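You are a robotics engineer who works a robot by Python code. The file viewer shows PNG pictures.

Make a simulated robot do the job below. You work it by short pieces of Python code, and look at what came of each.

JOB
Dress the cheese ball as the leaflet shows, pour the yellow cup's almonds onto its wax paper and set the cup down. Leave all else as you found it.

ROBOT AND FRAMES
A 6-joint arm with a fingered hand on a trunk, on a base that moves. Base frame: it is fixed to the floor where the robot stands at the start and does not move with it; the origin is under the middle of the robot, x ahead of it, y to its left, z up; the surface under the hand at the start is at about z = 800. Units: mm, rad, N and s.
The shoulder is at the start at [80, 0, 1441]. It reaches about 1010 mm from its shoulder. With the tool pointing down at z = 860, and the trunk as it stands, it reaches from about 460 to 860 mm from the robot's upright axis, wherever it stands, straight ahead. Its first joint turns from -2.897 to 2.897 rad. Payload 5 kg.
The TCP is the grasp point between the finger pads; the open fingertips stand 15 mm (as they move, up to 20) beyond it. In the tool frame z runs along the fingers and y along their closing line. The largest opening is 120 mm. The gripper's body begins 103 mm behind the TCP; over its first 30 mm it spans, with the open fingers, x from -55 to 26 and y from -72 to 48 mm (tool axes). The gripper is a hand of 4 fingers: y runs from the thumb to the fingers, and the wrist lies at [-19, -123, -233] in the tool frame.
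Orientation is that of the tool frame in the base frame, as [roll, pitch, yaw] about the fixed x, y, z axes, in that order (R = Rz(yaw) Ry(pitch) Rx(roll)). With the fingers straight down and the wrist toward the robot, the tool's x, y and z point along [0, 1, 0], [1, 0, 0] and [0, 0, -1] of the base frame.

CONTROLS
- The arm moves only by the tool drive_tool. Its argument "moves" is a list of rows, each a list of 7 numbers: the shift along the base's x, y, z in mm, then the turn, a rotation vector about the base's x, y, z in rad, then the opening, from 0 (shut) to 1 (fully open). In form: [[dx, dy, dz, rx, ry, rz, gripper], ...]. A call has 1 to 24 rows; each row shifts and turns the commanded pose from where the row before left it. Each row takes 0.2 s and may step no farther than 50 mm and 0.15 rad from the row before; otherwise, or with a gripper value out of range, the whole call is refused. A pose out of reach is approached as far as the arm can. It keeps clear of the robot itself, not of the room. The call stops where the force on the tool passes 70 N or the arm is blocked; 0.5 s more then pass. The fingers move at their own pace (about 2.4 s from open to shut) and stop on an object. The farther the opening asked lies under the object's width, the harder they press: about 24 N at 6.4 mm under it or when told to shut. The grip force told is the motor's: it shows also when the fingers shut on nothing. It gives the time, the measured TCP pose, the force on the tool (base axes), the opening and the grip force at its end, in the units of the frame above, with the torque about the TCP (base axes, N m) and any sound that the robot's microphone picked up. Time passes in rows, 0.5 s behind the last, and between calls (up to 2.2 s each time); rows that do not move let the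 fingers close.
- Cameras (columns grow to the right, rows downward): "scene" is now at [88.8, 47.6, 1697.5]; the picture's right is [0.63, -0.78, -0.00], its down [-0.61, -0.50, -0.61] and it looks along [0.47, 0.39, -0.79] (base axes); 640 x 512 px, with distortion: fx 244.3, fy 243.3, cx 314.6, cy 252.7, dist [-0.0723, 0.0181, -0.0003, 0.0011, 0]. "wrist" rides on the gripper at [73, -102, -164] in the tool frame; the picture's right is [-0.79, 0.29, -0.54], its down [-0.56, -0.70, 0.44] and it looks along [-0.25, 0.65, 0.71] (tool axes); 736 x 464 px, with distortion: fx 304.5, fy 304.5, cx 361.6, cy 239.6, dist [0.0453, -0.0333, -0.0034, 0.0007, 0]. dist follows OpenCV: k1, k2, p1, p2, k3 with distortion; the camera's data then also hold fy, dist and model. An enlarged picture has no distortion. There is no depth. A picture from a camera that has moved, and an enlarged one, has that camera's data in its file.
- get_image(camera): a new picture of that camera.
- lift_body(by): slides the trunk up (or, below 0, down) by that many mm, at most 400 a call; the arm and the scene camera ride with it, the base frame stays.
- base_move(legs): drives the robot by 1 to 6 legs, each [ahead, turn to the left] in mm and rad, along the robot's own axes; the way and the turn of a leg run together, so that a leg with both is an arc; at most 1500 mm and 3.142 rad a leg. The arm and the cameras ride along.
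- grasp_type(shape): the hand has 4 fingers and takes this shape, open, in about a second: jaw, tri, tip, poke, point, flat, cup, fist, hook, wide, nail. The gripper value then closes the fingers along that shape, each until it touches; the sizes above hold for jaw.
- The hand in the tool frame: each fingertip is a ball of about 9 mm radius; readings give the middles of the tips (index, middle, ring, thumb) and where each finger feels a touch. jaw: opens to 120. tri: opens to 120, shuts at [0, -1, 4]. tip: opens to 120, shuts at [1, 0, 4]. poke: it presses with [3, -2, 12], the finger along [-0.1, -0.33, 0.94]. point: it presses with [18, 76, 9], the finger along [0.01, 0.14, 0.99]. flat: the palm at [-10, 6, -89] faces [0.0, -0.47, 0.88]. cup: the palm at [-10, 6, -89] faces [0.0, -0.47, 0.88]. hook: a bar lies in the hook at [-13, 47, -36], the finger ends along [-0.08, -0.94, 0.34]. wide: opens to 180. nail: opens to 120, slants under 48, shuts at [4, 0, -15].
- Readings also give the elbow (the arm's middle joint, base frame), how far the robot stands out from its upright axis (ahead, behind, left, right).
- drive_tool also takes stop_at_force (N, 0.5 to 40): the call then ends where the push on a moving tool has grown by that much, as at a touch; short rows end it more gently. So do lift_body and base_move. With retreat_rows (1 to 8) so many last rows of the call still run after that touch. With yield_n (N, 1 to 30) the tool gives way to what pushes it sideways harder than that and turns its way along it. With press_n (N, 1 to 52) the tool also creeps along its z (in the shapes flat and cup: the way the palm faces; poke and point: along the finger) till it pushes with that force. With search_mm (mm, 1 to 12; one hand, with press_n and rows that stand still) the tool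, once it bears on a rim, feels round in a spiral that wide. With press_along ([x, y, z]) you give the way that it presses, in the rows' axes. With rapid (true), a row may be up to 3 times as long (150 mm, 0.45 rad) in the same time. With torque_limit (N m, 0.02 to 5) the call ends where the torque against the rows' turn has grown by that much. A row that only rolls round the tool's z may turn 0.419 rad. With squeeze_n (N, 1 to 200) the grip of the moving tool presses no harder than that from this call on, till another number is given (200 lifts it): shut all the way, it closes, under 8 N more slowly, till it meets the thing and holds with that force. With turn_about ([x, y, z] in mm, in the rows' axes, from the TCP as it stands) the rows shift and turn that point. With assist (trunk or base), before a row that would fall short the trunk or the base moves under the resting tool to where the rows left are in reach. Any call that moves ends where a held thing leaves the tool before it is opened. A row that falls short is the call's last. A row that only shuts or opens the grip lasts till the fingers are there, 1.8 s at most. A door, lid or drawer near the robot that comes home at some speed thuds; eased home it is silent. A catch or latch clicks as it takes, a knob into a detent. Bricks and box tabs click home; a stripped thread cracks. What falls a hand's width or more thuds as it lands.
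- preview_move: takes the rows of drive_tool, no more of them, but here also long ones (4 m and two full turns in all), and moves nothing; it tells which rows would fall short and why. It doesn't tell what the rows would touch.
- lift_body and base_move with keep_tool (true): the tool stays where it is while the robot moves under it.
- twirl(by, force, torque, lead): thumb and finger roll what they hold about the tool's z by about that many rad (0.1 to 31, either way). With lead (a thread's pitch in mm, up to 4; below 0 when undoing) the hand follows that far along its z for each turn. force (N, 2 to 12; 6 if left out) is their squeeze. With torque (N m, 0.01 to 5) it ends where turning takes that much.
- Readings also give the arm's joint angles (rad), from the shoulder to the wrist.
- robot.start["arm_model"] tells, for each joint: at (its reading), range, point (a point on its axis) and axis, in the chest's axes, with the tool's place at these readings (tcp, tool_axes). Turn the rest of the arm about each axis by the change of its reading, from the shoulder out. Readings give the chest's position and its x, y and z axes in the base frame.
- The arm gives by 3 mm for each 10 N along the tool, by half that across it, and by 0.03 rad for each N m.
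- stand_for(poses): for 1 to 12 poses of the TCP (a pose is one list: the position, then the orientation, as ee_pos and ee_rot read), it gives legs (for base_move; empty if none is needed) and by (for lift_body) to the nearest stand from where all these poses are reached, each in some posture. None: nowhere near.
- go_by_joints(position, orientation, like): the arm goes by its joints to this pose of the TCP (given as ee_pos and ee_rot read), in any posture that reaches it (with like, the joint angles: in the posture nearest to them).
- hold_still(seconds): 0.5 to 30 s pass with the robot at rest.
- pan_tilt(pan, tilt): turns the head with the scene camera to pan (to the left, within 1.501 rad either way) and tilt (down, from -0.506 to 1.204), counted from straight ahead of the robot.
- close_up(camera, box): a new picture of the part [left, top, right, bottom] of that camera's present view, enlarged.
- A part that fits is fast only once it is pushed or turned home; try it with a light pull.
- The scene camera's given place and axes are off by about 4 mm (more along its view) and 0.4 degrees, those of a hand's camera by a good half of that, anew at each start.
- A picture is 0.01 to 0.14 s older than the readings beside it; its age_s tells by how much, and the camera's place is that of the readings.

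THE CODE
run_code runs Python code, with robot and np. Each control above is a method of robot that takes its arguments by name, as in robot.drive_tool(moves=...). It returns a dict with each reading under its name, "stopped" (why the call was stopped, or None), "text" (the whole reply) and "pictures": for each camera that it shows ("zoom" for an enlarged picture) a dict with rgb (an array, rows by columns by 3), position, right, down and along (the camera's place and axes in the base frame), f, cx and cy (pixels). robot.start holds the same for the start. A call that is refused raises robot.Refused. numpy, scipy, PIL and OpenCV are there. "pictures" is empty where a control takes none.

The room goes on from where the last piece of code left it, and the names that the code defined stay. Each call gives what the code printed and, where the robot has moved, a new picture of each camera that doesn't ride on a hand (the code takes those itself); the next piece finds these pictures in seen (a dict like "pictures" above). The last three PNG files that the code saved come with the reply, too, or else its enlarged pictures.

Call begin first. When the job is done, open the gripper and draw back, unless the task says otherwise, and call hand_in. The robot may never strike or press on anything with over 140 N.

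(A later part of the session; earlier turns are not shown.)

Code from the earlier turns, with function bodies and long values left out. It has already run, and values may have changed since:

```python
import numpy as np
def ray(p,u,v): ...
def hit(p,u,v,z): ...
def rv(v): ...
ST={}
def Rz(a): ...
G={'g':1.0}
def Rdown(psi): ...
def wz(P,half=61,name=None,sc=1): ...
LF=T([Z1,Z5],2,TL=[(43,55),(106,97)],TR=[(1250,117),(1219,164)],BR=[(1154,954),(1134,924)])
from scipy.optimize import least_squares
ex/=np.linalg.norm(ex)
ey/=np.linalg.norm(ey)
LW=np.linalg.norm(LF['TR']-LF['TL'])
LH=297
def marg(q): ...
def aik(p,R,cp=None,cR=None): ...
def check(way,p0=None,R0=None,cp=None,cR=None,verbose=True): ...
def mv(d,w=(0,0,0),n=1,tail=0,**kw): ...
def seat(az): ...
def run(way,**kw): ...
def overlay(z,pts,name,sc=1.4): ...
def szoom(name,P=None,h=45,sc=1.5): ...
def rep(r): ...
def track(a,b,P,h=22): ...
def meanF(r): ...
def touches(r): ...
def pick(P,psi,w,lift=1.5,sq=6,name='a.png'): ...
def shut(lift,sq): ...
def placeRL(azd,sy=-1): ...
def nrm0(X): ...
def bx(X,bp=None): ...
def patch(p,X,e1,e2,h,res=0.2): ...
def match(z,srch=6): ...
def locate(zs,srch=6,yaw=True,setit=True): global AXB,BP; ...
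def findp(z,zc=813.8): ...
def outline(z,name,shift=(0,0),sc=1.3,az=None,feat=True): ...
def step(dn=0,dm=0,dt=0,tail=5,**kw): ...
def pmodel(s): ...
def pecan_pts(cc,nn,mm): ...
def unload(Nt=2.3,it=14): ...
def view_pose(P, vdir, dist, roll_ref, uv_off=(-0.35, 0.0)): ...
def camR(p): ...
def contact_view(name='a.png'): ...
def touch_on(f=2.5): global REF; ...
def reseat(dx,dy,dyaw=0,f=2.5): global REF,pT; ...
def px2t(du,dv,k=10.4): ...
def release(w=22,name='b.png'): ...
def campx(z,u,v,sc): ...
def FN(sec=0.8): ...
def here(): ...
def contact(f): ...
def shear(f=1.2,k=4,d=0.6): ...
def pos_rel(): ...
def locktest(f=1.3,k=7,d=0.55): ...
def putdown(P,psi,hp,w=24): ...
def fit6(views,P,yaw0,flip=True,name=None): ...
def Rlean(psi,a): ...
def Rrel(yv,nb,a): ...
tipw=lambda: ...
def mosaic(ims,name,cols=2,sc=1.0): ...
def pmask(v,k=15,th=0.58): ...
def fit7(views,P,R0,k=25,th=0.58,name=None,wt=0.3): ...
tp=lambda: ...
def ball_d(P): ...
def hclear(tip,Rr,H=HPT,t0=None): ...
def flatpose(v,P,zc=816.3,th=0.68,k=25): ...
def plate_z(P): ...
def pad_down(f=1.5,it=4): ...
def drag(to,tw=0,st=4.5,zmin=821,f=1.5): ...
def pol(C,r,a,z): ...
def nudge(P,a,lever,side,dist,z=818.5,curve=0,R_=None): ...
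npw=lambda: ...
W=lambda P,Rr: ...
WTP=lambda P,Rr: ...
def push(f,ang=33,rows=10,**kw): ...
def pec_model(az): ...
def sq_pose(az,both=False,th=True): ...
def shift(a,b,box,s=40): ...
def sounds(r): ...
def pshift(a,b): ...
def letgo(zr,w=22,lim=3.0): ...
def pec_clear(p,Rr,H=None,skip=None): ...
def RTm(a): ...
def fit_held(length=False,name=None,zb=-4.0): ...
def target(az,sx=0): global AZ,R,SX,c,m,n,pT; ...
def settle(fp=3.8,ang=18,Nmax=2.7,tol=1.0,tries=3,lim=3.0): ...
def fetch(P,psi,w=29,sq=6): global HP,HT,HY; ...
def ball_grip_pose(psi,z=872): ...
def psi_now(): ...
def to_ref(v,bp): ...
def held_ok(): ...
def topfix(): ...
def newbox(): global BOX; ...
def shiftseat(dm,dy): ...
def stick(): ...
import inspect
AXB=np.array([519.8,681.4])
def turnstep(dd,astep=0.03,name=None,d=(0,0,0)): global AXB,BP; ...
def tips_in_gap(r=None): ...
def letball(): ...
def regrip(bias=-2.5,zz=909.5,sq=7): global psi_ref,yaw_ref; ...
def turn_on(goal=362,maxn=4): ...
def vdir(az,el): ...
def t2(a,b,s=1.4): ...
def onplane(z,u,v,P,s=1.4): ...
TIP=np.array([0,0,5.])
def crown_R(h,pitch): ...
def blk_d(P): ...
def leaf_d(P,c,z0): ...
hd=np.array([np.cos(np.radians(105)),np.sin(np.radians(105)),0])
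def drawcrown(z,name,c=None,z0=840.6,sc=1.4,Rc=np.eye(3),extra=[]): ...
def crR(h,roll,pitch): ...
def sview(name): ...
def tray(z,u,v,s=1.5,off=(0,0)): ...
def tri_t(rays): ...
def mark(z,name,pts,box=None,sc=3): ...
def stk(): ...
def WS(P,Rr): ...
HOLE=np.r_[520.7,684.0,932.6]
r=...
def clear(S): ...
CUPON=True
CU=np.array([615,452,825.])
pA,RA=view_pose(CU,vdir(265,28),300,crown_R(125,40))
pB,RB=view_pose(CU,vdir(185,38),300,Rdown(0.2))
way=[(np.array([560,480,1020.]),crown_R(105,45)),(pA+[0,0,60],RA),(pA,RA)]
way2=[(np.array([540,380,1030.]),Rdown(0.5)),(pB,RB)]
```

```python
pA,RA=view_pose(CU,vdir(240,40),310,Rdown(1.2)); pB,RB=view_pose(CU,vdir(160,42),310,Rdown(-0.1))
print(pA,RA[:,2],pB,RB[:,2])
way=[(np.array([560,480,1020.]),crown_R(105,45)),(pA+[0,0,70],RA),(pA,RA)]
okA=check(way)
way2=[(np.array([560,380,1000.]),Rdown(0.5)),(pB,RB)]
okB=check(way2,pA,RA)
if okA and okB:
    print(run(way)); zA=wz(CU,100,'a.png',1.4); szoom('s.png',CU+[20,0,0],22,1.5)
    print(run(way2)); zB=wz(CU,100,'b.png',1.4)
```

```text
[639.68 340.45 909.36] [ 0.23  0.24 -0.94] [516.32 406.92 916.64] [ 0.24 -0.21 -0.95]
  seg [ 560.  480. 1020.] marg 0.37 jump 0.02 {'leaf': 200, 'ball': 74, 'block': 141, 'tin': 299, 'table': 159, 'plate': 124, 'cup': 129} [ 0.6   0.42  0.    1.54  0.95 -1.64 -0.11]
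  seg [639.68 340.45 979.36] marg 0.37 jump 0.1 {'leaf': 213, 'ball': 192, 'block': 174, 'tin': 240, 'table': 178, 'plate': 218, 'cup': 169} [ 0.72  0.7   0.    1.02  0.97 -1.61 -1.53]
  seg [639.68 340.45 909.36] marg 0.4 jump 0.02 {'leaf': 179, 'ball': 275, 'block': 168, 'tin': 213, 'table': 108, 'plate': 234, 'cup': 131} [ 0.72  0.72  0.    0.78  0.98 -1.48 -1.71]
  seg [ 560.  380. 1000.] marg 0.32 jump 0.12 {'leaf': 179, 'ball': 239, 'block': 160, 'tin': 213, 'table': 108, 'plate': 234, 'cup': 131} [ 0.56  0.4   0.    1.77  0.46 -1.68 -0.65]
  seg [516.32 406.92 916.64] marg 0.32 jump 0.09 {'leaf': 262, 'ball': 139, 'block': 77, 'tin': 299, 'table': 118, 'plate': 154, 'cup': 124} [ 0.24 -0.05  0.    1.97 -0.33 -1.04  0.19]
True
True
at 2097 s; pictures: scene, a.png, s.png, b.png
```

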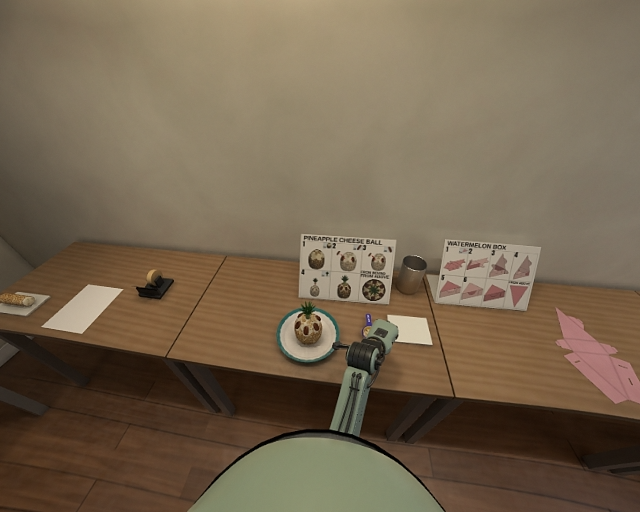

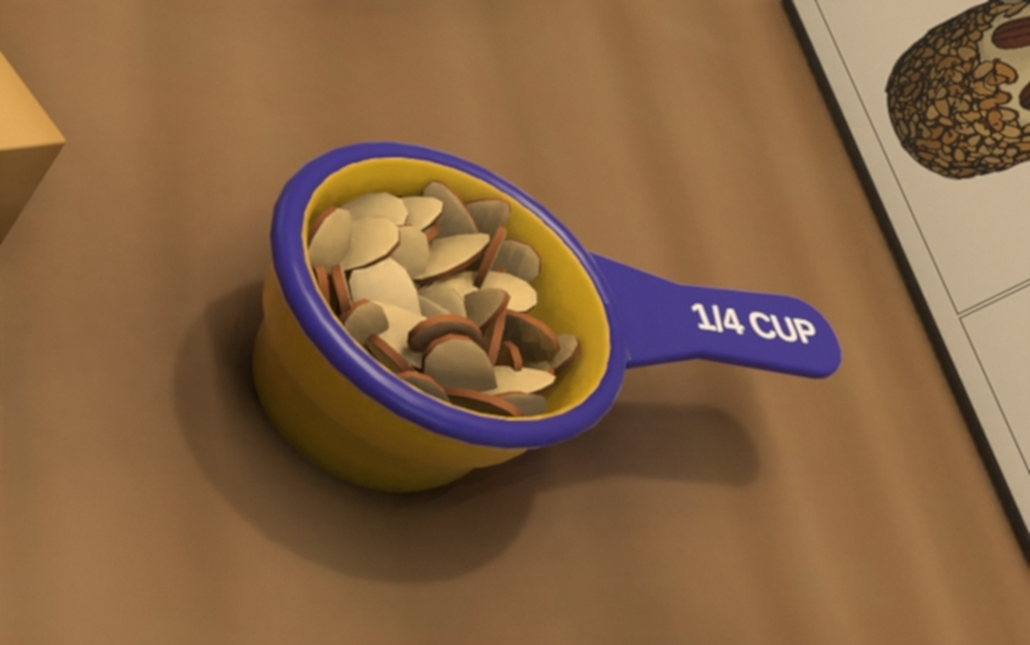

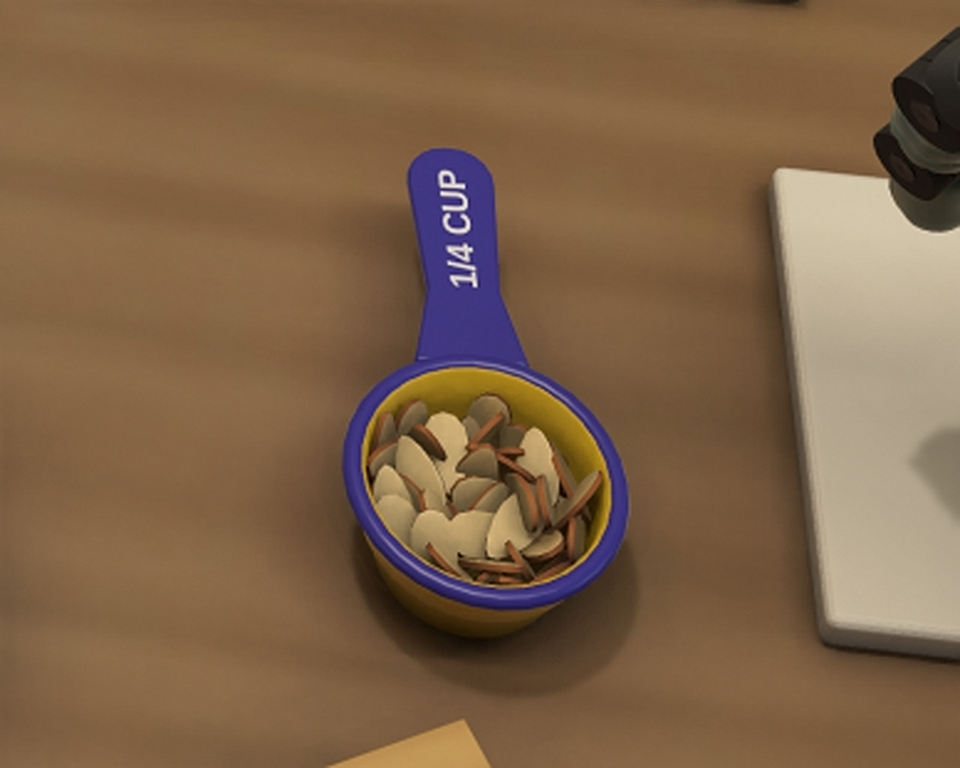

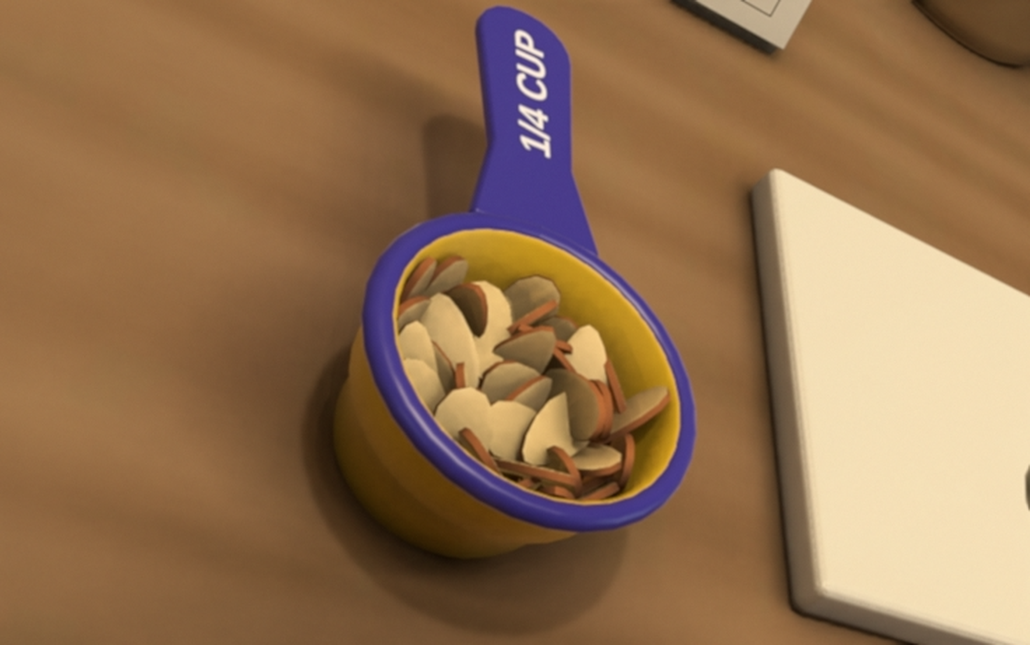

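```python
rimA=[(272,235),(285,183),(320,153),(375,142),(440,153),(510,184),(560,222),(621,385),(603,418),(560,441),(505,447),(430,427),(360,388),(305,328),(279,275)]
rimB=[(362,310),(372,272),(400,235),(440,216),(630,287),(675,355),(695,425),(684,473),(650,512),(595,531),(530,522),(460,488),(400,432),(370,370)]
a_=np.linspace(0,2*np.pi,720)
def rd(x):
    C=np.c_[x[0]+x[3]*np.cos(a_),x[1]+x[3]*np.sin(a_),np.full(720,x[2])]; out=[]
    for z,pts in ((zA,rimA),(zB,rimB)):
        for u,v in pts:
            o,d=ray(z,u/1.4,v/1.4); out.append(np.linalg.norm(np.cross(C-o,d),axis=1).min()-2.0)
    return np.array(out)
s=least_squares(rd,[597,447,832,26],diff_step=1e-4); print(s.x,np.abs(s.fun).max()); RIM=s.x
print('P',t2((807,328),(528,42)),'1',t2((700,316),(538,150)),'rootL',t2((593,253),(472,209)),'rootR',t2((628,367),(598,256)),'neckL',t2((682,284),(488,148)),'neckR',t2((695,358),(571,170)))
cc=np.r_[RIM[:2],820]
print('A',[onplane(zA,*p,cc) for p in [(270,275),(263,318),(255,365),(472,468),(525,450),(440,486)]])
print('B',[onplane(zB,*p,cc) for p in [(358,335),(349,377),(335,425),(525,545),(575,533),(490,555)]])
for z,(u,v) in ((zA,(320,468)),(zB,(390,530))): X=hit(z,u/1.4,v/1.4,800); print(X,np.linalg.norm(X[:2]-RIM[:2]))
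print(hit(zA,840/1.4,355/1.4,838),hit(zB,515/1.4,9/1.4,838))
```

```text
[600.3  447.18 833.1   30.75] 0.4685596135409229
P (array([678.27, 469.99, 835.57]), [0.13, 0.13]) 1 (array([649.7 , 460.83, 835.57]), [0.14, 0.14]) rootL (array([626.54, 468.3 , 834.01]), [0.29, 0.29]) rootR (array([633.47, 442.38, 833.72]), [0.27, 0.27]) neckL (array([646.37, 469.28, 833.42]), [1.31, 1.31]) neckR (array([650.79, 452.53, 833.28]), [1.22, 1.22])
A [(-26.2, 809.3), (-22.7, 799.9), (-18.8, 789.2), (22.7, 800.2), (27.4, 811.7), (20.7, 791.5)]
B [(-26.2, 807.6), (-22.1, 798.2), (-17.7, 786.4), (23.1, 798.2), (27.4, 809.6), (20.2, 789.7)]
[592.28 427.64 800.  ] 21.12000601986348
[579.89 451.68 800.  ] 20.903685227146404
[684.36 463.01 838.  ] [681.75 475.54 838.  ]
at 2097 s; pictures: none, as the robot has not moved
```

```python
CUP0=np.array([600.3,447.2,800.]); HA=np.radians(17)
HC=np.array([[0,37,5,9],[0,-37,4,9],[0,42,-15,11],[0,-43,-17,11],[2,48,-42,12],[2,-48,-48,14],[8,-48,-85,22],[10,45,-70,14],[8,35,-100,22],[5,-5,-115,26],[-35,30,-38,12],[-35,16,-40,11],[-35,3,-42,12],[-12,32,-36,12],[-12,18,-36,11],[-12,5,-36,11],[-38,38,-70,14],[-38,15,-105,22],[-35,-25,-120,22],[-35,-55,-145,24],[-19,-60,-150,42],[-19,-90,-190,45],[-19,-123,-233,58],[73,-102,-164,25],[40,-105,-185,20]],float)
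aa=np.linspace(0,2*np.pi,24,endpoint=False)
CS=np.r_[np.c_[30.75*np.cos(aa),30.75*np.sin(aa),np.full(24,33.1),np.full(24,2.5)],np.c_[19*np.cos(aa),19*np.sin(aa),np.full(24,3),np.full(24,3)],np.c_[24*np.cos(aa),24*np.sin(aa),np.full(24,18),np.full(24,3)],
         [[rr*np.cos(HA)-w*np.sin(HA),rr*np.sin(HA)+w*np.cos(HA),34.5,3] for rr in (40,52,64,76,86) for w in (-7,0,7)]]
PC=np.array([521,686.])
def ground(P):
    rr=np.hypot(P[:,0]-PC[0],P[:,1]-PC[1]); nn=P[:,0]*.978+P[:,1]*.208
    return rr,nn
prof=np.array([(0,808),(82,808),(95,813),(110,826),(120,838),(126,839),(127,800)]); prof=np.concatenate([np.linspace(prof[i],prof[i+1],10) for i in range(len(prof)-1)])
def lift_needed(S,m=10):
    P=S[:,:3]; rad=S[:,3]+m; rr,nn=ground(P); dx=rr[:,None]-prof[:,0]; h=rad[:,None]**2-dx**2
    need=np.where(h>0,prof[:,1]+np.sqrt(np.maximum(h,0)),-1e3).max(1)
    dt=np.maximum(480-nn,0); need=np.maximum(need,np.where(dt<rad,800+np.sqrt(np.maximum(rad**2-dt**2,0)),-1e3))
    return (need-P[:,2]).max()
bprof=np.array([(22,807),(33,816),(41,827),(47,842),(51,860),(51,880),(52,897),(46,912),(36,924),(15,934),(10,955),(18,968),(33,984),(31,1002),(10,1020),(0,1020)]); bprof=np.concatenate([np.linspace(bprof[i],bprof[i+1],5) for i in range(len(bprof)-1)])
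def ballc(S):
    P=S[:,:3]; rr=np.hypot(P[:,0]-AXB[0],P[:,1]-AXB[1]); d=np.hypot(rr[:,None]-bprof[:,0],P[:,2,None]-bprof[:,1]).min(1); ins=rr<np.interp(P[:,2],bprof[:-4,1],bprof[:-4,0],left=0,right=0)
    return (np.where(ins,-d,d)-S[:,3]).min()
def leafc(S):
    P=S[:,:3]; d=P-LF['BR']; a=np.clip(d@ex,-LW,0); b=np.clip(d@ey,0,LH); return (np.linalg.norm(d-a[:,None]*ex-b[:,None]*ey,axis=1)-S[:,3]).min()
def xf(S,p,Rr): return np.c_[p+S[:,:3]@Rr.T,S[:,3]]
grasps=[]
for psi in range(-70,121,10):
    for a in (-60,-50,-35,0,35,50,60):
        Rg=Rlean(np.radians(psi),np.radians(a)); pg=np.array([0,0,822-800.])-Rg@TIP; Hs=xf(HC,pg,Rg)
        dh=(np.linalg.norm(Hs[:,None,:3]-CS[None,72:,:3],axis=2)-Hs[:,None,3]-3).min(); dc=(np.linalg.norm(Hs[4:,None,:3]-CS[None,:24,:3],axis=2)-Hs[4:,None,3]-2.5).min()
        Hw=xf(HC,pg+CUP0,Rg); db=(blk_d(Hw[:,:3])-Hw[:,3]).min(); ln=lift_needed(Hw,5)
        best=None
        for cz in (1478,1400,1320):
            cp=ST['cp'].copy(); cp[2]=cz; s=aik(pg+CUP0,Rg,cp)
            if s and s[0][1]>-0.25 and (best is None or marg(s[0])>best[0]): best=(round(marg(s[0]),2),cz)
        if dh>4 and dc>2 and db>6 and ln<0 and ballc(Hw)>15 and best and best[0]>0.1: grasps.append((psi,a,pg,Rg)); print(psi,a,round(dh),round(dc),round(db),round(-ln+5),best,end=' | ')
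print(len(grasps))
```

```text
-70 -35 38 2 11 13 (1.14, 1478) | -70 0 38 16 34 13 (0.63, 1478) | -60 -35 33 3 20 13 (1.2, 1478) | -60 0 32 16 38 13 (0.71, 1478) | -60 35 23 15 54 13 (0.2, 1320) | -50 -35 27 3 23 13 (1.2, 1478) | -50 0 26 16 42 13 (0.8, 1478) | -50 35 16 15 47 13 (0.45, 1400) | -40 -35 22 2 18 13 (1.22, 1478) | -40 0 20 16 37 13 (0.89, 1478) | -30 -35 16 3 15 13 (1.26, 1478) | -30 0 13 16 30 13 (0.96, 1478) | -20 -35 10 3 13 13 (1.19, 1478) | -20 0 7 16 23 13 (1.03, 1478) | -10 -35 5 2 12 13 (1.07, 1478) | 50 0 4 16 37 13 (0.81, 1478) | 50 35 8 15 14 13 (1.2, 1478) | 60 0 11 16 45 13 (0.75, 1478) | 60 35 14 15 20 13 (1.19, 1478) | 60 50 14 11 7 13 (1.15, 1478) | 70 0 16 16 52 13 (0.61, 1478) | 70 35 19 15 28 13 (1.07, 1478) | 70 50 19 11 11 13 (0.99, 1400) | 80 0 16 16 59 13 (0.43, 1400) | 80 35 25 15 35 13 (0.91, 1478) | 80 50 25 11 14 13 (0.83, 1320) | 90 0 18 16 65 13 (0.39, 1400) | 90 35 31 15 41 13 (0.73, 1478) | 90 50 31 11 22 13 (0.68, 1320) | 100 0 19 16 65 13 (0.4, 1400) | 100 35 36 15 36 13 (0.55, 1478) | 100 50 36 11 17 13 (0.53, 1320) | 110 0 20 16 59 13 (0.12, 1320) | 110 35 38 15 29 13 (0.42, 1400) | 110 50 38 11 10 13 (0.4, 1320) | 120 0 20 16 52 13 (0.13, 1320) | 120 35 33 15 25 13 (0.33, 1400) | 120 50 33 11 8 13 (0.27, 1320) | 38
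at 2097 s; pictures: none, as the robot has not moved
```

```python
import time
def cup_pose(L,gam,th,phi):
    # cup pose with rim point (cup azimuth phi) at L, pouring toward heading gam, tilted th
    Rc=Rz(gam)@rv(np.array([0,th,0.]))@Rz(-phi); lip=np.array([31*np.cos(phi),31*np.sin(phi),34.]); return np.array(L,float)-Rc@lip,Rc
def eval_pour(gr,phi,beta,dg,rl=86,ths=(130,90,40,65,110),czs=(1478,1400,1320,1240),cpxy=None):
    psi,a,pg,Rg=gr; S0=np.r_[CS,xf(HC,pg,Rg)]; gam=np.radians(beta+180+dg); ph=np.radians(phi); L=np.r_[PC+rl*np.array([np.cos(np.radians(beta)),np.sin(np.radians(beta))]),830.]
    poses=[];zs_=[];bc=99
    for th in ths:
        p,Rc=cup_pose(L,gam,np.radians(th),ph); S=xf(S0,p,Rc); dz=max(0,lift_needed(S,8)); S[:,2]+=dz
        if dz>(45 if th>50 else 55): return None
        bc=min(bc,ballc(S),leafc(S),(blk_d(S[:,:3])-S[:,3]).min())
        if bc<7: return None
        poses.append((p+[0,0,dz]+Rc@pg,Rc@Rg)); zs_.append(int(830+dz))
    best=None
    for cz in czs:
        cp=ST['cp'].copy(); cp[2]=cz; m_=9; qs=[]
        for p,Rr in poses:
            s=aik(p,Rr,cp)
            if not s or s[0][1]<-0.25: m_=-1; break
            m_=min(m_,marg(s[0]),abs(s[0][5])-0.1,s[0][3]-0.25); qs.append(s[0])
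        if m_>0.08:
            qs=np.array(qs)[np.argsort(ths)]
            if np.abs(np.diff(qs,axis=0)).max()<1.5 and (best is None or m_>best[0]): best=(round(float(m_),2),cz)
    if best is None: return None
    return (psi,a,phi,beta,dg,[zs_[i] for i in np.argsort(ths)],round(float(bc)),best)
t0=time.time(); RES=[]
for gr in grasps:
    if gr[0]%20: continue
    for phi in range(17+60,17+301,20):
        for beta in range(150,361,30):
            for dg in (-90,-60,-30,0,30,60,90):
                o=eval_pour(gr,phi,beta,dg)
                if o: RES.append(o)
    if time.time()-t0>50: print('cut at',gr[:2]); break
print(len(RES),time.time()-t0)
RES.sort(key=lambda o:max(o[5][1:])-0.8*min(o[6],20)-20*min(o[7][0],0.4))
for o in RES[:40]: print(o)
```

```text
0 6.741150140762329
at 2097 s; pictures: none, as the robot has not moved
```

```python
gr2=[]
for psi in range(17,377,15):
    for a in (-50,35,50,58):
        Rg=Rlean(np.radians(psi),np.radians(a)); pg=np.array([0,0,22.])-Rg@TIP; Hs=xf(HC,pg,Rg)
        dh=(np.linalg.norm(Hs[:,None,:3]-CS[None,72:,:3],axis=2)-Hs[:,None,3]-3).min(); dc=(np.linalg.norm(Hs[4:,None,:3]-CS[None,:24,:3],axis=2)-Hs[4:,None,3]-2.5).min()
        lo=(Hs[:,2]-Hs[:,3]).min()
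        if dh>3 and dc>2 and lo>5: gr2.append((psi,a,pg,Rg)); print(psi,a,round(dh),round(dc),round(lo),end=' | ')
t0=time.time(); RES=[]
for gr in gr2:
    if gr[1]==35: continue
    hdg=gr[0]-90*np.sign(gr[1])
    for dphi in (-60,-40,-20,0,20,40,60):
        phi=hdg+dphi
        if abs((phi-17+180)%360-180)<50: continue
        for beta in range(90,391,20):
            for dg in (-110,-90,-70,-45,0,45,70,90,110):
                o=eval_pour(gr,phi,beta,dg,ths=(120,90,40,65,105))
                if o: RES.append(o+(dphi,))
    if time.time()-t0>80: print('cut at',gr[:2]); break
print(len(RES),time.time()-t0)
RES.sort(key=lambda o:max(o[5][1:])-0.8*min(o[6],20)-20*min(o[7][0],0.4))
for o in RES[:50]: print(o)
```

```text
47 35 7 15 13 | 47 50 7 11 13 | 47 58 7 8 13 | 62 35 15 15 13 | 62 50 15 11 13 | 62 58 15 8 13 | 77 35 23 15 13 | 77 50 23 11 13 | 77 58 23 8 13 | 92 35 32 15 13 | 92 50 32 11 13 | 92 58 32 8 13 | 107 35 40 15 13 | 107 50 40 11 13 | 107 58 40 8 13 | 122 35 32 15 13 | 122 50 32 11 13 | 122 58 32 8 13 | 137 35 24 15 13 | 137 50 24 11 13 | 137 58 24 8 13 | 152 35 15 15 13 | 152 50 15 11 13 | 152 58 15 8 13 | 167 35 7 15 13 | 167 50 7 11 13 | 167 58 7 8 13 | 257 35 12 15 13 | 257 50 8 11 13 | 272 35 22 15 13 | 272 50 16 11 13 | 272 58 9 8 13 | 287 35 24 15 13 | 287 50 14 11 13 | 287 58 9 8 13 | 302 35 22 15 13 | 302 50 13 11 13 | 302 58 7 8 13 | 317 35 12 15 13 | 317 50 8 11 13 | 0 18.100332736968994
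at 2097 s; pictures: none, as the robot has not moved
```

```python
def dbg(gr,phi,beta,dg,rl=86,ths=(0,40,65,90,105,120),czs=(1478,1400,1320)):
    psi,a,pg,Rg=gr; S0=np.r_[CS,xf(HC,pg,Rg)]; gam=np.radians(beta+180+dg); ph=np.radians(phi); L=np.r_[PC+rl*np.array([np.cos(np.radians(beta)),np.sin(np.radians(beta))]),830.]
    for th in ths:
        p,Rc=cup_pose(L,gam,np.radians(th),ph); S=xf(S0,p,Rc); dz=max(0,lift_needed(S,8)); S[:,2]+=dz; out=[]
        for cz in czs:
            cp=ST['cp'].copy(); cp[2]=cz; s=aik(p+[0,0,dz]+Rc@pg,Rc@Rg,cp); out.append(None if not s else (round(marg(s[0]),2),s[0][[1,3,4,5,6]].round(1).tolist()))
        print(th,'lipz',round(830+dz),'ball cup/hand',round(ballc(S[:len(CS)])),round(ballc(S[len(CS):])),'leaf',round(leafc(S)),out)
g_=[g for g in gr2 if g[0]==287 and g[1]==50][0]
for beta,dg in ((200,90),(200,-90),(250,90),(150,-90)):
    print(beta,dg); dbg(g_,197,beta,dg)
```

```text
200 90
0 lipz 875 ball cup/hand 6 -3 leaf 170 [None, (-0.25, [0.8, 0.6, 0.6, -2.3, 2.7]), (-0.48, [0.7, 1.0, 0.8, -2.5, 3.0])]
40 lipz 852 ball cup/hand 4 -20 leaf 224 [(-0.09, [0.7, 0.8, 0.1, -2.1, 3.1]), (-0.35, [0.6, 1.1, 0.2, -2.4, 3.1]), (-0.55, [0.7, 1.3, 0.2, -2.6, -3.1])]
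65 lipz 836 ball cup/hand 2 -29 leaf 228 [(-0.02, [0.7, 0.6, -0.1, -2.0, -2.9]), (-0.3, [0.7, 1.0, -0.2, -2.3, -3.0]), (-0.52, [0.7, 1.2, -0.2, -2.5, -3.0])]
90 lipz 830 ball cup/hand 1 -20 leaf 228 [None, (-0.18, [0.8, 0.6, -0.4, -2.2, -2.7]), (-0.45, [0.7, 0.9, -0.5, -2.5, -2.9])]
105 lipz 830 ball cup/hand 2 -17 leaf 230 [None, None, (-0.37, [0.8, 0.6, -0.6, -2.4, -2.7])]
120 lipz 844 ball cup/hand 3 -12 leaf 233 [None, None, None]
200 -90
0 lipz 875 ball cup/hand 7 -1 leaf 250 [(0.64, [0.1, 1.4, -1.0, -1.4, 0.4]), (0.52, [0.1, 1.6, -1.0, -1.5, 0.2]), (0.39, [0.2, 1.8, -1.0, -1.6, -0.0])]
40 lipz 852 ball cup/hand 5 -5 leaf 251 [(0.79, [-0.0, 1.8, -0.3, -1.2, 0.2]), (0.6, [0.0, 2.0, -0.3, -1.4, 0.1]), (0.38, [0.1, 2.1, -0.3, -1.6, 0.1])]
65 lipz 836 ball cup/hand 3 -20 leaf 248 [(0.81, [-0.0, 1.8, 0.3, -1.1, -0.0]), (0.61, [-0.0, 2.0, 0.3, -1.3, 0.0]), (0.45, [0.1, 2.1, 0.3, -1.5, 0.1])]
90 lipz 831 ball cup/hand 1 -23 leaf 244 [(0.85, [0.0, 1.5, 0.8, -1.2, -0.3]), (0.7, [0.0, 1.8, 0.8, -1.3, -0.1]), (0.53, [0.1, 2.0, 0.8, -1.5, 0.1])]
105 lipz 831 ball cup/hand 1 -18 leaf 237 [(0.78, [0.1, 1.3, 1.1, -1.2, -0.4]), (0.67, [0.1, 1.6, 1.1, -1.3, -0.2]), (0.55, [0.1, 1.8, 1.0, -1.5, 0.0])]
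120 lipz 833 ball cup/hand 2 -15 leaf 231 [(0.68, [0.2, 1.0, 1.4, -1.3, -0.5]), (0.62, [0.1, 1.4, 1.3, -1.4, -0.3]), (0.55, [0.1, 1.6, 1.3, -1.5, -0.0])]
250 90
0 lipz 875 ball cup/hand 5 -4 leaf 46 [None, None, None]
40 lipz 852 ball cup/hand 4 -20 leaf 150 [(0.15, [0.8, 0.5, -0.4, -1.9, 2.2]), (-0.14, [0.7, 0.9, -0.4, -2.1, 2.1]), (-0.34, [0.7, 1.1, -0.5, -2.3, 2.0])]
65 lipz 836 ball cup/hand 1 -31 leaf 206 [(0.14, [0.5, 1.0, -0.6, -1.9, 2.4]), (-0.05, [0.5, 1.3, -0.7, -2.1, 2.3]), (-0.21, [0.5, 1.5, -0.8, -2.2, 2.1])]
90 lipz 830 ball cup/hand 0 -22 leaf 216 [(0.2, [0.3, 1.1, -0.9, -1.7, 2.8]), (0.11, [0.3, 1.4, -0.9, -1.9, 2.6]), (-0.02, [0.3, 1.6, -1.0, -2.0, 2.4])]
105 lipz 830 ball cup/hand 0 -19 leaf 223 [(-0.08, [0.3, 1.0, -1.0, -1.7, 3.1]), (0.15, [0.3, 1.3, -1.1, -1.8, 2.9]), (0.09, [0.3, 1.6, -1.1, -1.9, 2.6])]
120 lipz 844 ball cup/hand 1 -14 leaf 235 [(0.1, [0.3, 0.8, -1.2, -1.7, -2.9]), (-0.1, [0.2, 1.2, -1.3, -1.8, 3.1]), (0.14, [0.2, 1.5, -1.3, -1.9, 2.9])]
150 -90
0 lipz 875 ball cup/hand 9 0 leaf 183 [None, None, (-0.02, [0.9, 0.6, -0.9, -2.0, 0.9])]
40 lipz 852 ball cup/hand 7 -4 leaf 214 [(0.41, [0.4, 1.2, -0.7, -1.6, 1.2]), (0.23, [0.4, 1.5, -0.7, -1.8, 1.1]), (0.07, [0.5, 1.6, -0.7, -1.9, 0.9])]
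65 lipz 836 ball cup/hand 5 -19 leaf 219 [(0.73, [0.1, 1.6, -0.6, -1.3, 1.4]), (0.54, [0.1, 1.8, -0.5, -1.5, 1.3]), (0.34, [0.2, 1.9, -0.5, -1.7, 1.1])]
90 lipz 831 ball cup/hand 3 -21 leaf 228 [(0.88, [-0.1, 1.7, -0.5, -0.8, 1.6]), (0.66, [-0.1, 1.9, -0.4, -1.0, 1.5]), (0.46, [-0.1, 2.1, -0.4, -1.2, 1.4])]
105 lipz 831 ball cup/hand 3 -16 leaf 234 [(0.95, [-0.2, 1.6, -0.6, -0.4, 1.8]), (0.69, [-0.2, 1.9, -0.4, -0.6, 1.6]), (0.48, [-0.2, 2.1, -0.3, -0.8, 1.5])]
120 lipz 833 ball cup/hand 4 -14 leaf 240 [(-0.0, [-0.2, 1.5, -1.9, -0.1, -3.0]), (0.81, [-0.3, 1.8, -0.6, -0.2, 1.9]), (0.57, [-0.3, 2.0, -0.3, -0.4, 1.6])]
at 2097 s; pictures: none, as the robot has not moved
```

```python
NH=72
def geo(a,dphi,dg,rl,ths=(45,70,90,105,118),zp=22):
    Rg=Rlean(np.radians(90*np.sign(a) if a else 90),np.radians(a)); pg=np.array([0,0,zp])-Rg@TIP   # heading 0 in cup frame
    S0=np.r_[CS[:NH],xf(HC,pg,Rg)]; beta=200; gam=np.radians(beta+180+dg); L=np.r_[PC+rl*np.array([np.cos(np.radians(beta)),np.sin(np.radians(beta))]),835.]
    zz=[];bc=99
    for th in ths:
        p,Rc=cup_pose(L,gam,np.radians(th),np.radians(dphi)); S=xf(S0,p,Rc); dz=max(0,lift_needed(S,8)); S[:,2]+=dz; zz.append(int(835+dz)); bc=min(bc,ballc(S))
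    return zz,round(float(bc))
out=[]
for a in (58,45,30,-35,-50):
    for dphi in range(-120,121,15):
        for dg in range(-135,136,15):
            for rl in (75,85,95,103):
                zz,bc=geo(a,dphi,dg,rl)
                if bc>=8:
                    if max(zz)<900: out.append((a,dphi,dg,rl,zz,bc))
                    break
out.sort(key=lambda o:max(o[4])+o[3]*1.2+abs(o[2])*0.15)
for o in out[:45]: print(o)
```

```text
(-50, -75, -15, 85, [861, 848, 847, 864, 878], 11)
(58, 60, 30, 95, [862, 859, 855, 853, 865], 10)
(-50, -60, -30, 95, [862, 859, 855, 856, 865], 10)
(58, -45, -90, 95, [859, 854, 850, 847, 845], 9)
(45, -45, -90, 95, [859, 854, 850, 847, 850], 9)
(-35, 45, 90, 95, [859, 854, 850, 848, 850], 9)
(-50, 45, 90, 95, [859, 854, 850, 847, 845], 9)
(58, 45, 90, 95, [860, 855, 850, 847, 854], 10)
(-35, -45, -90, 95, [860, 855, 850, 848, 850], 10)
(-50, -45, -90, 95, [860, 855, 850, 847, 845], 9)
(58, -60, -90, 95, [862, 858, 854, 853, 853], 9)
(-50, -75, -30, 85, [860, 848, 855, 868, 883], 10)
(-50, 60, 90, 95, [862, 858, 855, 855, 856], 9)
(58, 45, 30, 103, [862, 855, 851, 848, 855], 9)
(58, -75, -90, 95, [862, 863, 863, 863, 863], 9)
(-35, -60, -90, 95, [863, 858, 857, 858, 860], 9)
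(-50, -60, -90, 95, [863, 858, 855, 855, 856], 9)
(45, 45, 45, 95, [862, 855, 850, 854, 870], 9)
(58, 60, 90, 95, [863, 858, 854, 854, 864], 9)
(-50, 75, 90, 95, [860, 862, 863, 864, 864], 9)
(58, 60, 45, 95, [863, 859, 855, 857, 871], 9)
(58, 45, 45, 103, [863, 854, 850, 847, 857], 13)
(58, 75, 30, 95, [862, 859, 863, 866, 875], 12)
(45, 45, 90, 95, [860, 855, 850, 856, 866], 10)
(-50, -90, -30, 75, [865, 864, 871, 886, 899], 9)
(-50, -75, -90, 95, [860, 862, 862, 863, 866], 9)
(-50, -60, -45, 103, [864, 860, 856, 855, 859], 14)
(58, -45, -60, 103, [862, 853, 849, 846, 855], 13)
(58, 45, 60, 103, [862, 854, 850, 847, 857], 13)
(-35, -45, -60, 103, [862, 854, 850, 847, 853], 9)
(-50, -45, -60, 103, [862, 854, 850, 847, 845], 11)
(58, -45, -75, 103, [861, 853, 849, 846, 845], 12)
(58, 45, 75, 103, [861, 854, 850, 847, 856], 15)
(45, 30, 75, 103, [861, 847, 843, 849, 860], 10)
(-35, -45, -75, 103, [861, 854, 850, 847, 847], 13)
(-50, -45, -75, 103, [861, 854, 850, 847, 845], 13)
(-50, 45, 75, 103, [861, 853, 849, 847, 845], 13)
(-35, -75, -30, 85, [860, 847, 851, 872, 890], 13)
(58, 60, 60, 103, [864, 861, 857, 855, 864], 13)
(-50, -60, -60, 103, [864, 861, 857, 854, 855], 13)
(58, -30, -90, 103, [860, 845, 844, 843, 844], 9)
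(58, 30, 90, 103, [860, 845, 844, 843, 844], 9)
(45, -30, -90, 103, [860, 845, 844, 843, 844], 9)
(45, 30, 90, 103, [860, 845, 844, 844, 854], 9)
(-35, -30, -90, 103, [860, 845, 844, 843, 844], 9)
at 2097 s; pictures: none, as the robot has not moved
```

```python
gr3=[]
for psi in range(17,377,15):
    for a in (-35,-42,45,52,58):
        Rg=Rlean(np.radians(psi),np.radians(a)); pg=np.array([0,0,22.])-Rg@TIP; Hs=xf(HC,pg,Rg)
        dh=(np.linalg.norm(Hs[:,None,:3]-CS[None,72:,:3],axis=2)-Hs[:,None,3]-3).min(); dc=(np.linalg.norm(Hs[4:,None,:3]-CS[None,:24,:3],axis=2)-Hs[4:,None,3]-2.5).min()
        lo=(Hs[:,2]-Hs[:,3]).min()
        if dh>5 and dc>-1 and lo>5: gr3.append((psi,a,pg,Rg))
t0=time.time(); RES=[]
for gr in gr3:
    hdg=gr[0]-90*np.sign(gr[1]); sg=np.sign(gr[1])
    for dphi,dg in ((60,15),(60,30),(60,45),(75,15),(75,30),(75,45),(45,45),(90,30),(45,70),(-45,-70),(-60,-70)):
        phi=hdg+dphi*sg
        if abs((phi-17+180)%360-180)<50: continue
        for beta in range(90,391,15):
            o=eval_pour(gr,phi,beta,dg*sg,rl=96,ths=(118,90,40,65,105))
            if o: RES.append(o+(dphi,))
    if time.time()-t0>80: print('cut at',gr[:2]); break
print(len(RES),time.time()-t0)
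RES.sort(key=lambda o:max(o[5][1:])-0.8*min(o[6],20)-30*min(o[7][0],0.4)+abs(o[4])*0.15)
for o in RES[:25]: print(o)
print('direct:')
for o in [o for o in RES if (60<=o[0]<=122 and 0<o[1]<=52) or (o[0]>=287 and o[1]<0)][:25]: print(o)
```

```text
198 13.214820146560669
(257, 45, np.int64(122), 120, np.int64(-70), [863, 855, 850, 847, 847], 8, (0.41, 1240), -45)
(257, 52, np.int64(122), 120, np.int64(-70), [863, 855, 850, 847, 845], 8, (0.44, 1240), -45)
(272, 45, np.int64(137), 120, np.int64(-70), [863, 855, 850, 847, 847], 8, (0.41, 1240), -45)
(272, 52, np.int64(137), 120, np.int64(-70), [863, 855, 850, 847, 845], 8, (0.44, 1240), -45)
(272, 58, np.int64(137), 120, np.int64(-70), [863, 855, 850, 847, 845], 8, (0.48, 1320), -45)
(287, 45, np.int64(152), 120, np.int64(-70), [863, 855, 850, 847, 847], 8, (0.41, 1240), -45)
(287, 52, np.int64(152), 120, np.int64(-70), [863, 855, 850, 847, 845], 8, (0.44, 1240), -45)
(287, 58, np.int64(152), 120, np.int64(-70), [863, 855, 850, 847, 845], 8, (0.48, 1320), -45)
(302, 45, np.int64(167), 120, np.int64(-70), [863, 855, 850, 847, 847], 8, (0.41, 1240), -45)
(302, 52, np.int64(167), 120, np.int64(-70), [863, 855, 850, 847, 845], 8, (0.44, 1240), -45)
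(302, 58, np.int64(167), 120, np.int64(-70), [863, 855, 850, 847, 845], 8, (0.48, 1320), -45)
(317, 45, np.int64(182), 120, np.int64(-70), [863, 855, 850, 847, 847], 8, (0.41, 1240), -45)
(317, 52, np.int64(182), 120, np.int64(-70), [863, 855, 850, 847, 845], 8, (0.44, 1240), -45)
(257, 45, np.int64(122), 180, np.int64(-70), [863, 855, 850, 847, 850], 7, (0.56, 1400), -45)
(257, 52, np.int64(122), 135, np.int64(-70), [863, 855, 850, 847, 845], 7, (0.48, 1240), -45)
(272, 45, np.int64(137), 180, np.int64(-70), [863, 855, 850, 847, 850], 7, (0.56, 1400), -45)
(272, 52, np.int64(137), 135, np.int64(-70), [863, 855, 850, 847, 845], 7, (0.48, 1240), -45)
(272, 58, np.int64(137), 135, np.int64(-70), [863, 855, 850, 847, 845], 7, (0.52, 1240), -45)
(287, 45, np.int64(152), 180, np.int64(-70), [863, 855, 850, 847, 850], 7, (0.56, 1400), -45)
(287, 52, np.int64(152), 135, np.int64(-70), [863, 855, 850, 847, 845], 7, (0.48, 1240), -45)
(287, 58, np.int64(152), 135, np.int64(-70), [863, 855, 850, 847, 845], 7, (0.52, 1240), -45)
(302, 45, np.int64(167), 180, np.int64(-70), [863, 855, 850, 847, 850], 7, (0.56, 1400), -45)
(302, 52, np.int64(167), 135, np.int64(-70), [863, 855, 850, 847, 845], 7, (0.48, 1240), -45)
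(302, 58, np.int64(167), 135, np.int64(-70), [863, 855, 850, 847, 845], 7, (0.52, 1240), -45)
(317, 45, np.int64(182), 180, np.int64(-70), [863, 855, 850, 847, 850], 7, (0.56, 1400), -45)
direct:
(287, -42, np.int64(317), 150, np.int64(-30), [865, 860, 855, 859, 873], 10, (0.25, 1478), 60)
(287, -42, np.int64(317), 135, np.int64(-30), [865, 860, 855, 859, 873], 10, (0.14, 1478), 60)
(287, -42, np.int64(317), 165, np.int64(-30), [865, 860, 855, 859, 873], 9, (0.09, 1478), 60)
at 2097 s; pictures: none, as the robot has not moved
```

```python
seen_=set()
for o in RES:
    k=(o[1],o[3],int(o[4]),o[8])
    if o[8]>0 and k not in seen_: seen_.add(k); print([int(x) for x in o[:5]],o[5:],[int(p[0]) for p in RES if (p[1],p[3],int(p[4]),p[8])==k])
g_=[g for g in gr3 if g[0]==122 and g[1]==52][0]
for beta in (195,225,255):
    print(beta); dbg(g_,32+60,beta,30,rl=96,czs=(1478,1360,1240))
```

```text
[137, -35, 182, 90, -70] ([863, 856, 851, 849, 851], 10, (0.32, 1400), 45) [137]
[137, -35, 182, 390, -70] ([863, 856, 851, 849, 851], 10, (0.27, 1320), 45) [137]
[137, -42, 182, 105, -70] ([863, 856, 851, 848, 848], 10, (0.22, 1400), 45) [137]
[137, -35, 182, 105, -70] ([863, 856, 851, 849, 851], 10, (0.17, 1400), 45) [137]
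[137, -35, 182, 375, -70] ([863, 856, 851, 849, 851], 9, (0.18, 1240), 45) [137]
[137, -42, 182, 375, -70] ([863, 856, 851, 848, 848], 9, (0.18, 1240), 45) [137]
[137, -42, 182, 90, -70] ([863, 856, 851, 848, 848], 10, (0.14, 1320), 45) [137]
[107, 58, 77, 240, 30] ([865, 860, 855, 853, 866], 9, (0.23, 1478), 60) [107, 122, 272, 287, 302, 137]
[107, 58, 77, 255, 30] ([865, 860, 855, 853, 866], 8, (0.24, 1478), 60) [107, 122, 137, 272, 287, 302]
[107, 58, 77, 225, 30] ([865, 860, 855, 853, 866], 10, (0.17, 1478), 60) [107, 122, 272, 287, 302, 137]
[257, 52, 212, 315, 45] ([865, 856, 850, 848, 864], 8, (0.17, 1400), 45) [257, 272, 287, 302, 317]
[272, 58, 227, 210, 70] ([863, 856, 851, 848, 858], 7, (0.12, 1478), 45) [272, 287, 302]
[137, -42, 167, 90, -45] ([865, 860, 855, 861, 872], 14, (0.26, 1400), 60) [137]
[107, 58, 77, 315, 30] ([865, 860, 855, 853, 866], 8, (0.14, 1400), 60) [107, 122, 137, 152, 167, 272, 287, 302]
[272, 58, 242, 300, 45] ([865, 860, 855, 857, 871], 10, (0.32, 1478), 60) [272, 287, 302]
[257, 52, 212, 390, 70] ([863, 856, 851, 851, 861], 9, (0.09, 1240), 45) [257, 272, 287, 302, 317]
[137, -42, 167, 150, -30] ([865, 860, 855, 859, 873], 10, (0.25, 1478), 60) [137, 227, 242, 257, 272, 287]
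[272, 58, 242, 240, 45] ([865, 860, 855, 857, 871], 9, (0.27, 1478), 60) [272, 287, 302]
[137, -42, 167, 165, -45] ([865, 860, 855, 861, 872], 12, (0.2, 1478), 60) [137]
[257, 45, 212, 345, 45] ([865, 856, 850, 854, 870], 11, (0.16, 1320), 45) [257, 272, 287, 302, 317]
[137, -42, 167, 150, -45] ([865, 860, 855, 861, 872], 13, (0.15, 1478), 60) [137]
[257, 45, 212, 375, 70] ([863, 856, 851, 855, 867], 9, (0.21, 1320), 45) [257, 272, 287, 302, 317]
[257, 45, 212, 315, 45] ([865, 856, 850, 854, 870], 10, (0.13, 1400), 45) [257, 272, 287, 302, 317]
[272, 58, 242, 225, 45] ([865, 860, 855, 857, 871], 9, (0.18, 1478), 60) [272, 287, 302]
[137, -42, 167, 135, -30] ([865, 860, 855, 859, 873], 10, (0.14, 1478), 60) [137, 227, 242, 257, 272, 287]
[257, 45, 212, 240, 45] ([865, 856, 850, 854, 870], 9, (0.14, 1478), 45) [257, 272, 287, 302, 317]
[272, 58, 242, 210, 45] ([865, 860, 855, 857, 871], 9, (0.14, 1478), 60) [272, 287, 302]
[257, 45, 212, 345, 70] ([863, 856, 851, 855, 867], 7, (0.18, 1320), 45) [257, 272, 287, 302, 317]
[257, 45, 212, 360, 70] ([863, 856, 851, 855, 867], 8, (0.14, 1320), 45) [257, 272, 287, 302, 317]
[137, -42, 167, 165, -30] ([865, 860, 855, 859, 873], 9, (0.09, 1478), 60) [137, 227, 242, 257, 272, 287]
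[257, 45, 212, 390, 70] ([863, 856, 851, 855, 867], 9, (0.09, 1240), 45) [257, 272, 287, 302, 317]
[272, 58, 242, 255, 45] ([865, 860, 855, 857, 871], 9, (0.08, 1400), 60) [272, 287, 302]
195
0 lipz 881 ball cup/hand 34 45 leaf 265 [(0.69, [-0.3, 1.9, 0.1, -0.5, -1.2]), (0.35, [-0.3, 2.2, 0.1, -0.8, -1.2]), (0.07, [-0.2, 2.5, 0.0, -1.2, -1.2])]
40 lipz 866 ball cup/hand 33 35 leaf 261 [(0.55, [0.0, 1.8, -0.2, -1.5, -1.2]), (0.2, [0.1, 2.1, -0.2, -1.8, -1.2]), (-0.15, [0.3, 2.2, -0.2, -2.2, -1.3])]
65 lipz 860 ball cup/hand 31 24 leaf 259 [(0.2, [0.3, 1.5, -0.3, -1.8, -1.2]), (-0.11, [0.4, 1.7, -0.3, -2.1, -1.3]), (-0.4, [0.5, 1.9, -0.4, -2.4, -1.4])]
90 lipz 856 ball cup/hand 27 10 leaf 257 [(0.13, [0.7, 0.7, -0.3, -1.9, -1.2]), (-0.23, [0.6, 1.2, -0.4, -2.2, -1.4]), (-0.49, [0.7, 1.4, -0.5, -2.5, -1.6])]
105 lipz 855 ball cup/hand 19 8 leaf 228 [None, (-0.17, [0.8, 0.6, -0.4, -2.2, -1.3]), (-0.5, [0.8, 1.0, -0.6, -2.5, -1.6])]
120 lipz 867 ball cup/hand 11 6 leaf 192 [None, None, (-0.45, [1.0, 0.5, -0.6, -2.5, -1.5])]
225
0 lipz 881 ball cup/hand 34 44 leaf 224 [(0.52, [-0.1, 1.7, 1.0, -1.2, -2.5]), (0.52, [-0.1, 2.0, 0.9, -1.4, -2.2]), (0.27, [0.0, 2.3, 0.9, -1.6, -1.9])]
40 lipz 866 ball cup/hand 33 33 leaf 219 [(0.55, [-0.0, 1.9, 0.1, -1.5, -2.0]), (0.21, [0.1, 2.1, 0.2, -1.8, -1.9]), (-0.16, [0.3, 2.3, 0.2, -2.2, -1.8])]
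65 lipz 860 ball cup/hand 30 23 leaf 217 [(0.31, [0.2, 1.6, -0.2, -1.7, -1.8]), (-0.01, [0.2, 1.9, -0.3, -2.0, -1.9]), (-0.32, [0.4, 2.0, -0.3, -2.3, -2.0])]
90 lipz 856 ball cup/hand 26 9 leaf 215 [(0.17, [0.4, 1.2, -0.5, -1.8, -1.8]), (-0.11, [0.4, 1.5, -0.6, -2.1, -2.0]), (-0.35, [0.5, 1.7, -0.8, -2.4, -2.2])]
105 lipz 855 ball cup/hand 19 6 leaf 214 [(0.18, [0.6, 0.8, -0.7, -1.8, -1.7]), (-0.13, [0.5, 1.2, -0.8, -2.1, -2.0]), (-0.34, [0.6, 1.5, -1.0, -2.3, -2.3])]
120 lipz 867 ball cup/hand 11 5 leaf 216 [None, (-0.15, [0.6, 0.9, -0.9, -2.2, -1.9]), (-0.34, [0.6, 1.2, -1.1, -2.3, -2.3])]
255
0 lipz 881 ball cup/hand 35 43 leaf 177 [(0.12, [0.3, 1.2, 1.0, -1.7, -2.9]), (0.14, [0.3, 1.5, 1.1, -1.9, -2.6]), (0.01, [0.4, 1.8, 1.2, -2.0, -2.2])]
40 lipz 866 ball cup/hand 33 33 leaf 175 [(0.36, [0.2, 1.7, 0.4, -1.6, -2.6]), (0.09, [0.2, 1.9, 0.4, -1.9, -2.5]), (-0.21, [0.4, 2.1, 0.5, -2.2, -2.4])]
65 lipz 860 ball cup/hand 31 22 leaf 173 [(0.42, [0.1, 1.7, -0.1, -1.6, -2.5]), (0.09, [0.2, 1.9, -0.1, -1.9, -2.5]), (-0.24, [0.4, 2.1, -0.1, -2.2, -2.6])]
90 lipz 856 ball cup/hand 26 8 leaf 172 [(0.43, [0.2, 1.5, -0.6, -1.6, -2.3]), (0.15, [0.2, 1.8, -0.6, -1.9, -2.5]), (-0.11, [0.4, 2.0, -0.7, -2.1, -2.7])]
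105 lipz 855 ball cup/hand 18 5 leaf 171 [(0.41, [0.3, 1.3, -0.8, -1.6, -2.2]), (0.18, [0.3, 1.6, -0.9, -1.8, -2.5]), (-0.02, [0.3, 1.8, -1.0, -2.0, -2.7])]
120 lipz 867 ball cup/hand 10 4 leaf 175 [(0.37, [0.3, 1.0, -1.0, -1.6, -2.1]), (0.18, [0.3, 1.4, -1.1, -1.8, -2.4]), (0.04, [0.3, 1.7, -1.2, -2.0, -2.8])]
at 2097 s; pictures: none, as the robot has not moved
```

```python
for psi in (105,112,118,124):
    for a in (48,52,56):
        Rg=Rlean(np.radians(psi),np.radians(a)); pg=np.array([0,0,22.])-Rg@TIP; Hw=xf(HC,pg+CUP0,Rg); d=blk_d(Hw[:,:3])-Hw[:,3]; o=[]
        for cz in (1478,1400,1320,1260):
            cp=ST['cp'].copy(); cp[2]=cz; s=aik(pg+CUP0,Rg,cp); o.append(None if not s else (round(marg(s[0]),2),s[0][[1,3,4,5,6]].round(1).tolist()))
        print(psi,a,'blk',d.min().round(1),d.argmin(),o)
```

```text
105 48 blk 15.8 7 [(0.23, [0.4, 0.9, 1.0, -1.3, -2.8]), (0.46, [0.3, 1.2, 1.0, -1.4, -2.5]), (0.44, [0.3, 1.5, 1.0, -1.6, -2.3]), (0.36, [0.4, 1.6, 1.0, -1.7, -2.2])]
105 52 blk 10.6 7 [(0.14, [0.4, 0.9, 1.1, -1.3, -2.9]), (0.38, [0.3, 1.2, 1.1, -1.4, -2.6]), (0.48, [0.3, 1.5, 1.0, -1.5, -2.4]), (0.4, [0.4, 1.6, 1.0, -1.6, -2.3])]
105 56 blk 5.6 7 [(0.04, [0.4, 0.9, 1.2, -1.3, -3.0]), (0.3, [0.3, 1.2, 1.1, -1.4, -2.7]), (0.51, [0.3, 1.5, 1.1, -1.5, -2.5]), (0.44, [0.3, 1.6, 1.1, -1.6, -2.3])]
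112 48 blk 12.0 7 [(0.1, [0.5, 0.8, 1.0, -1.4, -2.9]), (0.35, [0.4, 1.1, 1.0, -1.5, -2.6]), (0.35, [0.4, 1.4, 1.0, -1.7, -2.4]), (0.27, [0.4, 1.5, 1.0, -1.7, -2.3])]
112 52 blk 6.9 7 [(0.02, [0.5, 0.7, 1.1, -1.4, -3.0]), (0.28, [0.4, 1.1, 1.1, -1.5, -2.7]), (0.39, [0.4, 1.4, 1.1, -1.6, -2.5]), (0.31, [0.4, 1.5, 1.1, -1.7, -2.4])]
112 56 blk 1.7 7 [(-0.08, [0.5, 0.7, 1.2, -1.4, -3.1]), (0.2, [0.4, 1.1, 1.1, -1.5, -2.8]), (0.42, [0.4, 1.4, 1.1, -1.6, -2.6]), (0.34, [0.4, 1.5, 1.1, -1.7, -2.4])]
118 48 blk 10.4 7 [(-0.02, [0.6, 0.6, 1.0, -1.4, -3.0]), (0.26, [0.5, 1.0, 1.0, -1.6, -2.7]), (0.28, [0.5, 1.3, 1.0, -1.7, -2.5]), (0.2, [0.5, 1.4, 1.0, -1.8, -2.4])]
118 52 blk 5.7 7 [(-0.12, [0.6, 0.5, 1.1, -1.4, -3.1]), (0.19, [0.5, 1.0, 1.1, -1.6, -2.8]), (0.31, [0.4, 1.3, 1.1, -1.7, -2.6]), (0.23, [0.5, 1.4, 1.1, -1.8, -2.4])]
118 56 blk 1.0 7 [(-0.06, [0.6, 0.5, 1.1, -1.4, 3.1]), (0.11, [0.5, 1.0, 1.1, -1.6, -2.9]), (0.33, [0.4, 1.3, 1.1, -1.7, -2.7]), (0.26, [0.4, 1.4, 1.1, -1.7, -2.5])]
124 48 blk 10.2 7 [None, (0.16, [0.6, 0.9, 1.0, -1.7, -2.8]), (0.21, [0.5, 1.2, 1.0, -1.8, -2.6]), (0.13, [0.5, 1.3, 1.1, -1.9, -2.5])]
124 52 blk 5.7 7 [None, (0.09, [0.5, 0.9, 1.0, -1.6, -2.9]), (0.24, [0.5, 1.2, 1.1, -1.8, -2.7]), (0.16, [0.5, 1.3, 1.1, -1.8, -2.5])]
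124 56 blk 1.0 7 [None, (0.01, [0.5, 0.9, 1.1, -1.6, -3.0]), (0.26, [0.5, 1.2, 1.1, -1.8, -2.7]), (0.18, [0.5, 1.3, 1.1, -1.8, -2.6])]
at 2097 s; pictures: none, as the robot has not moved
```

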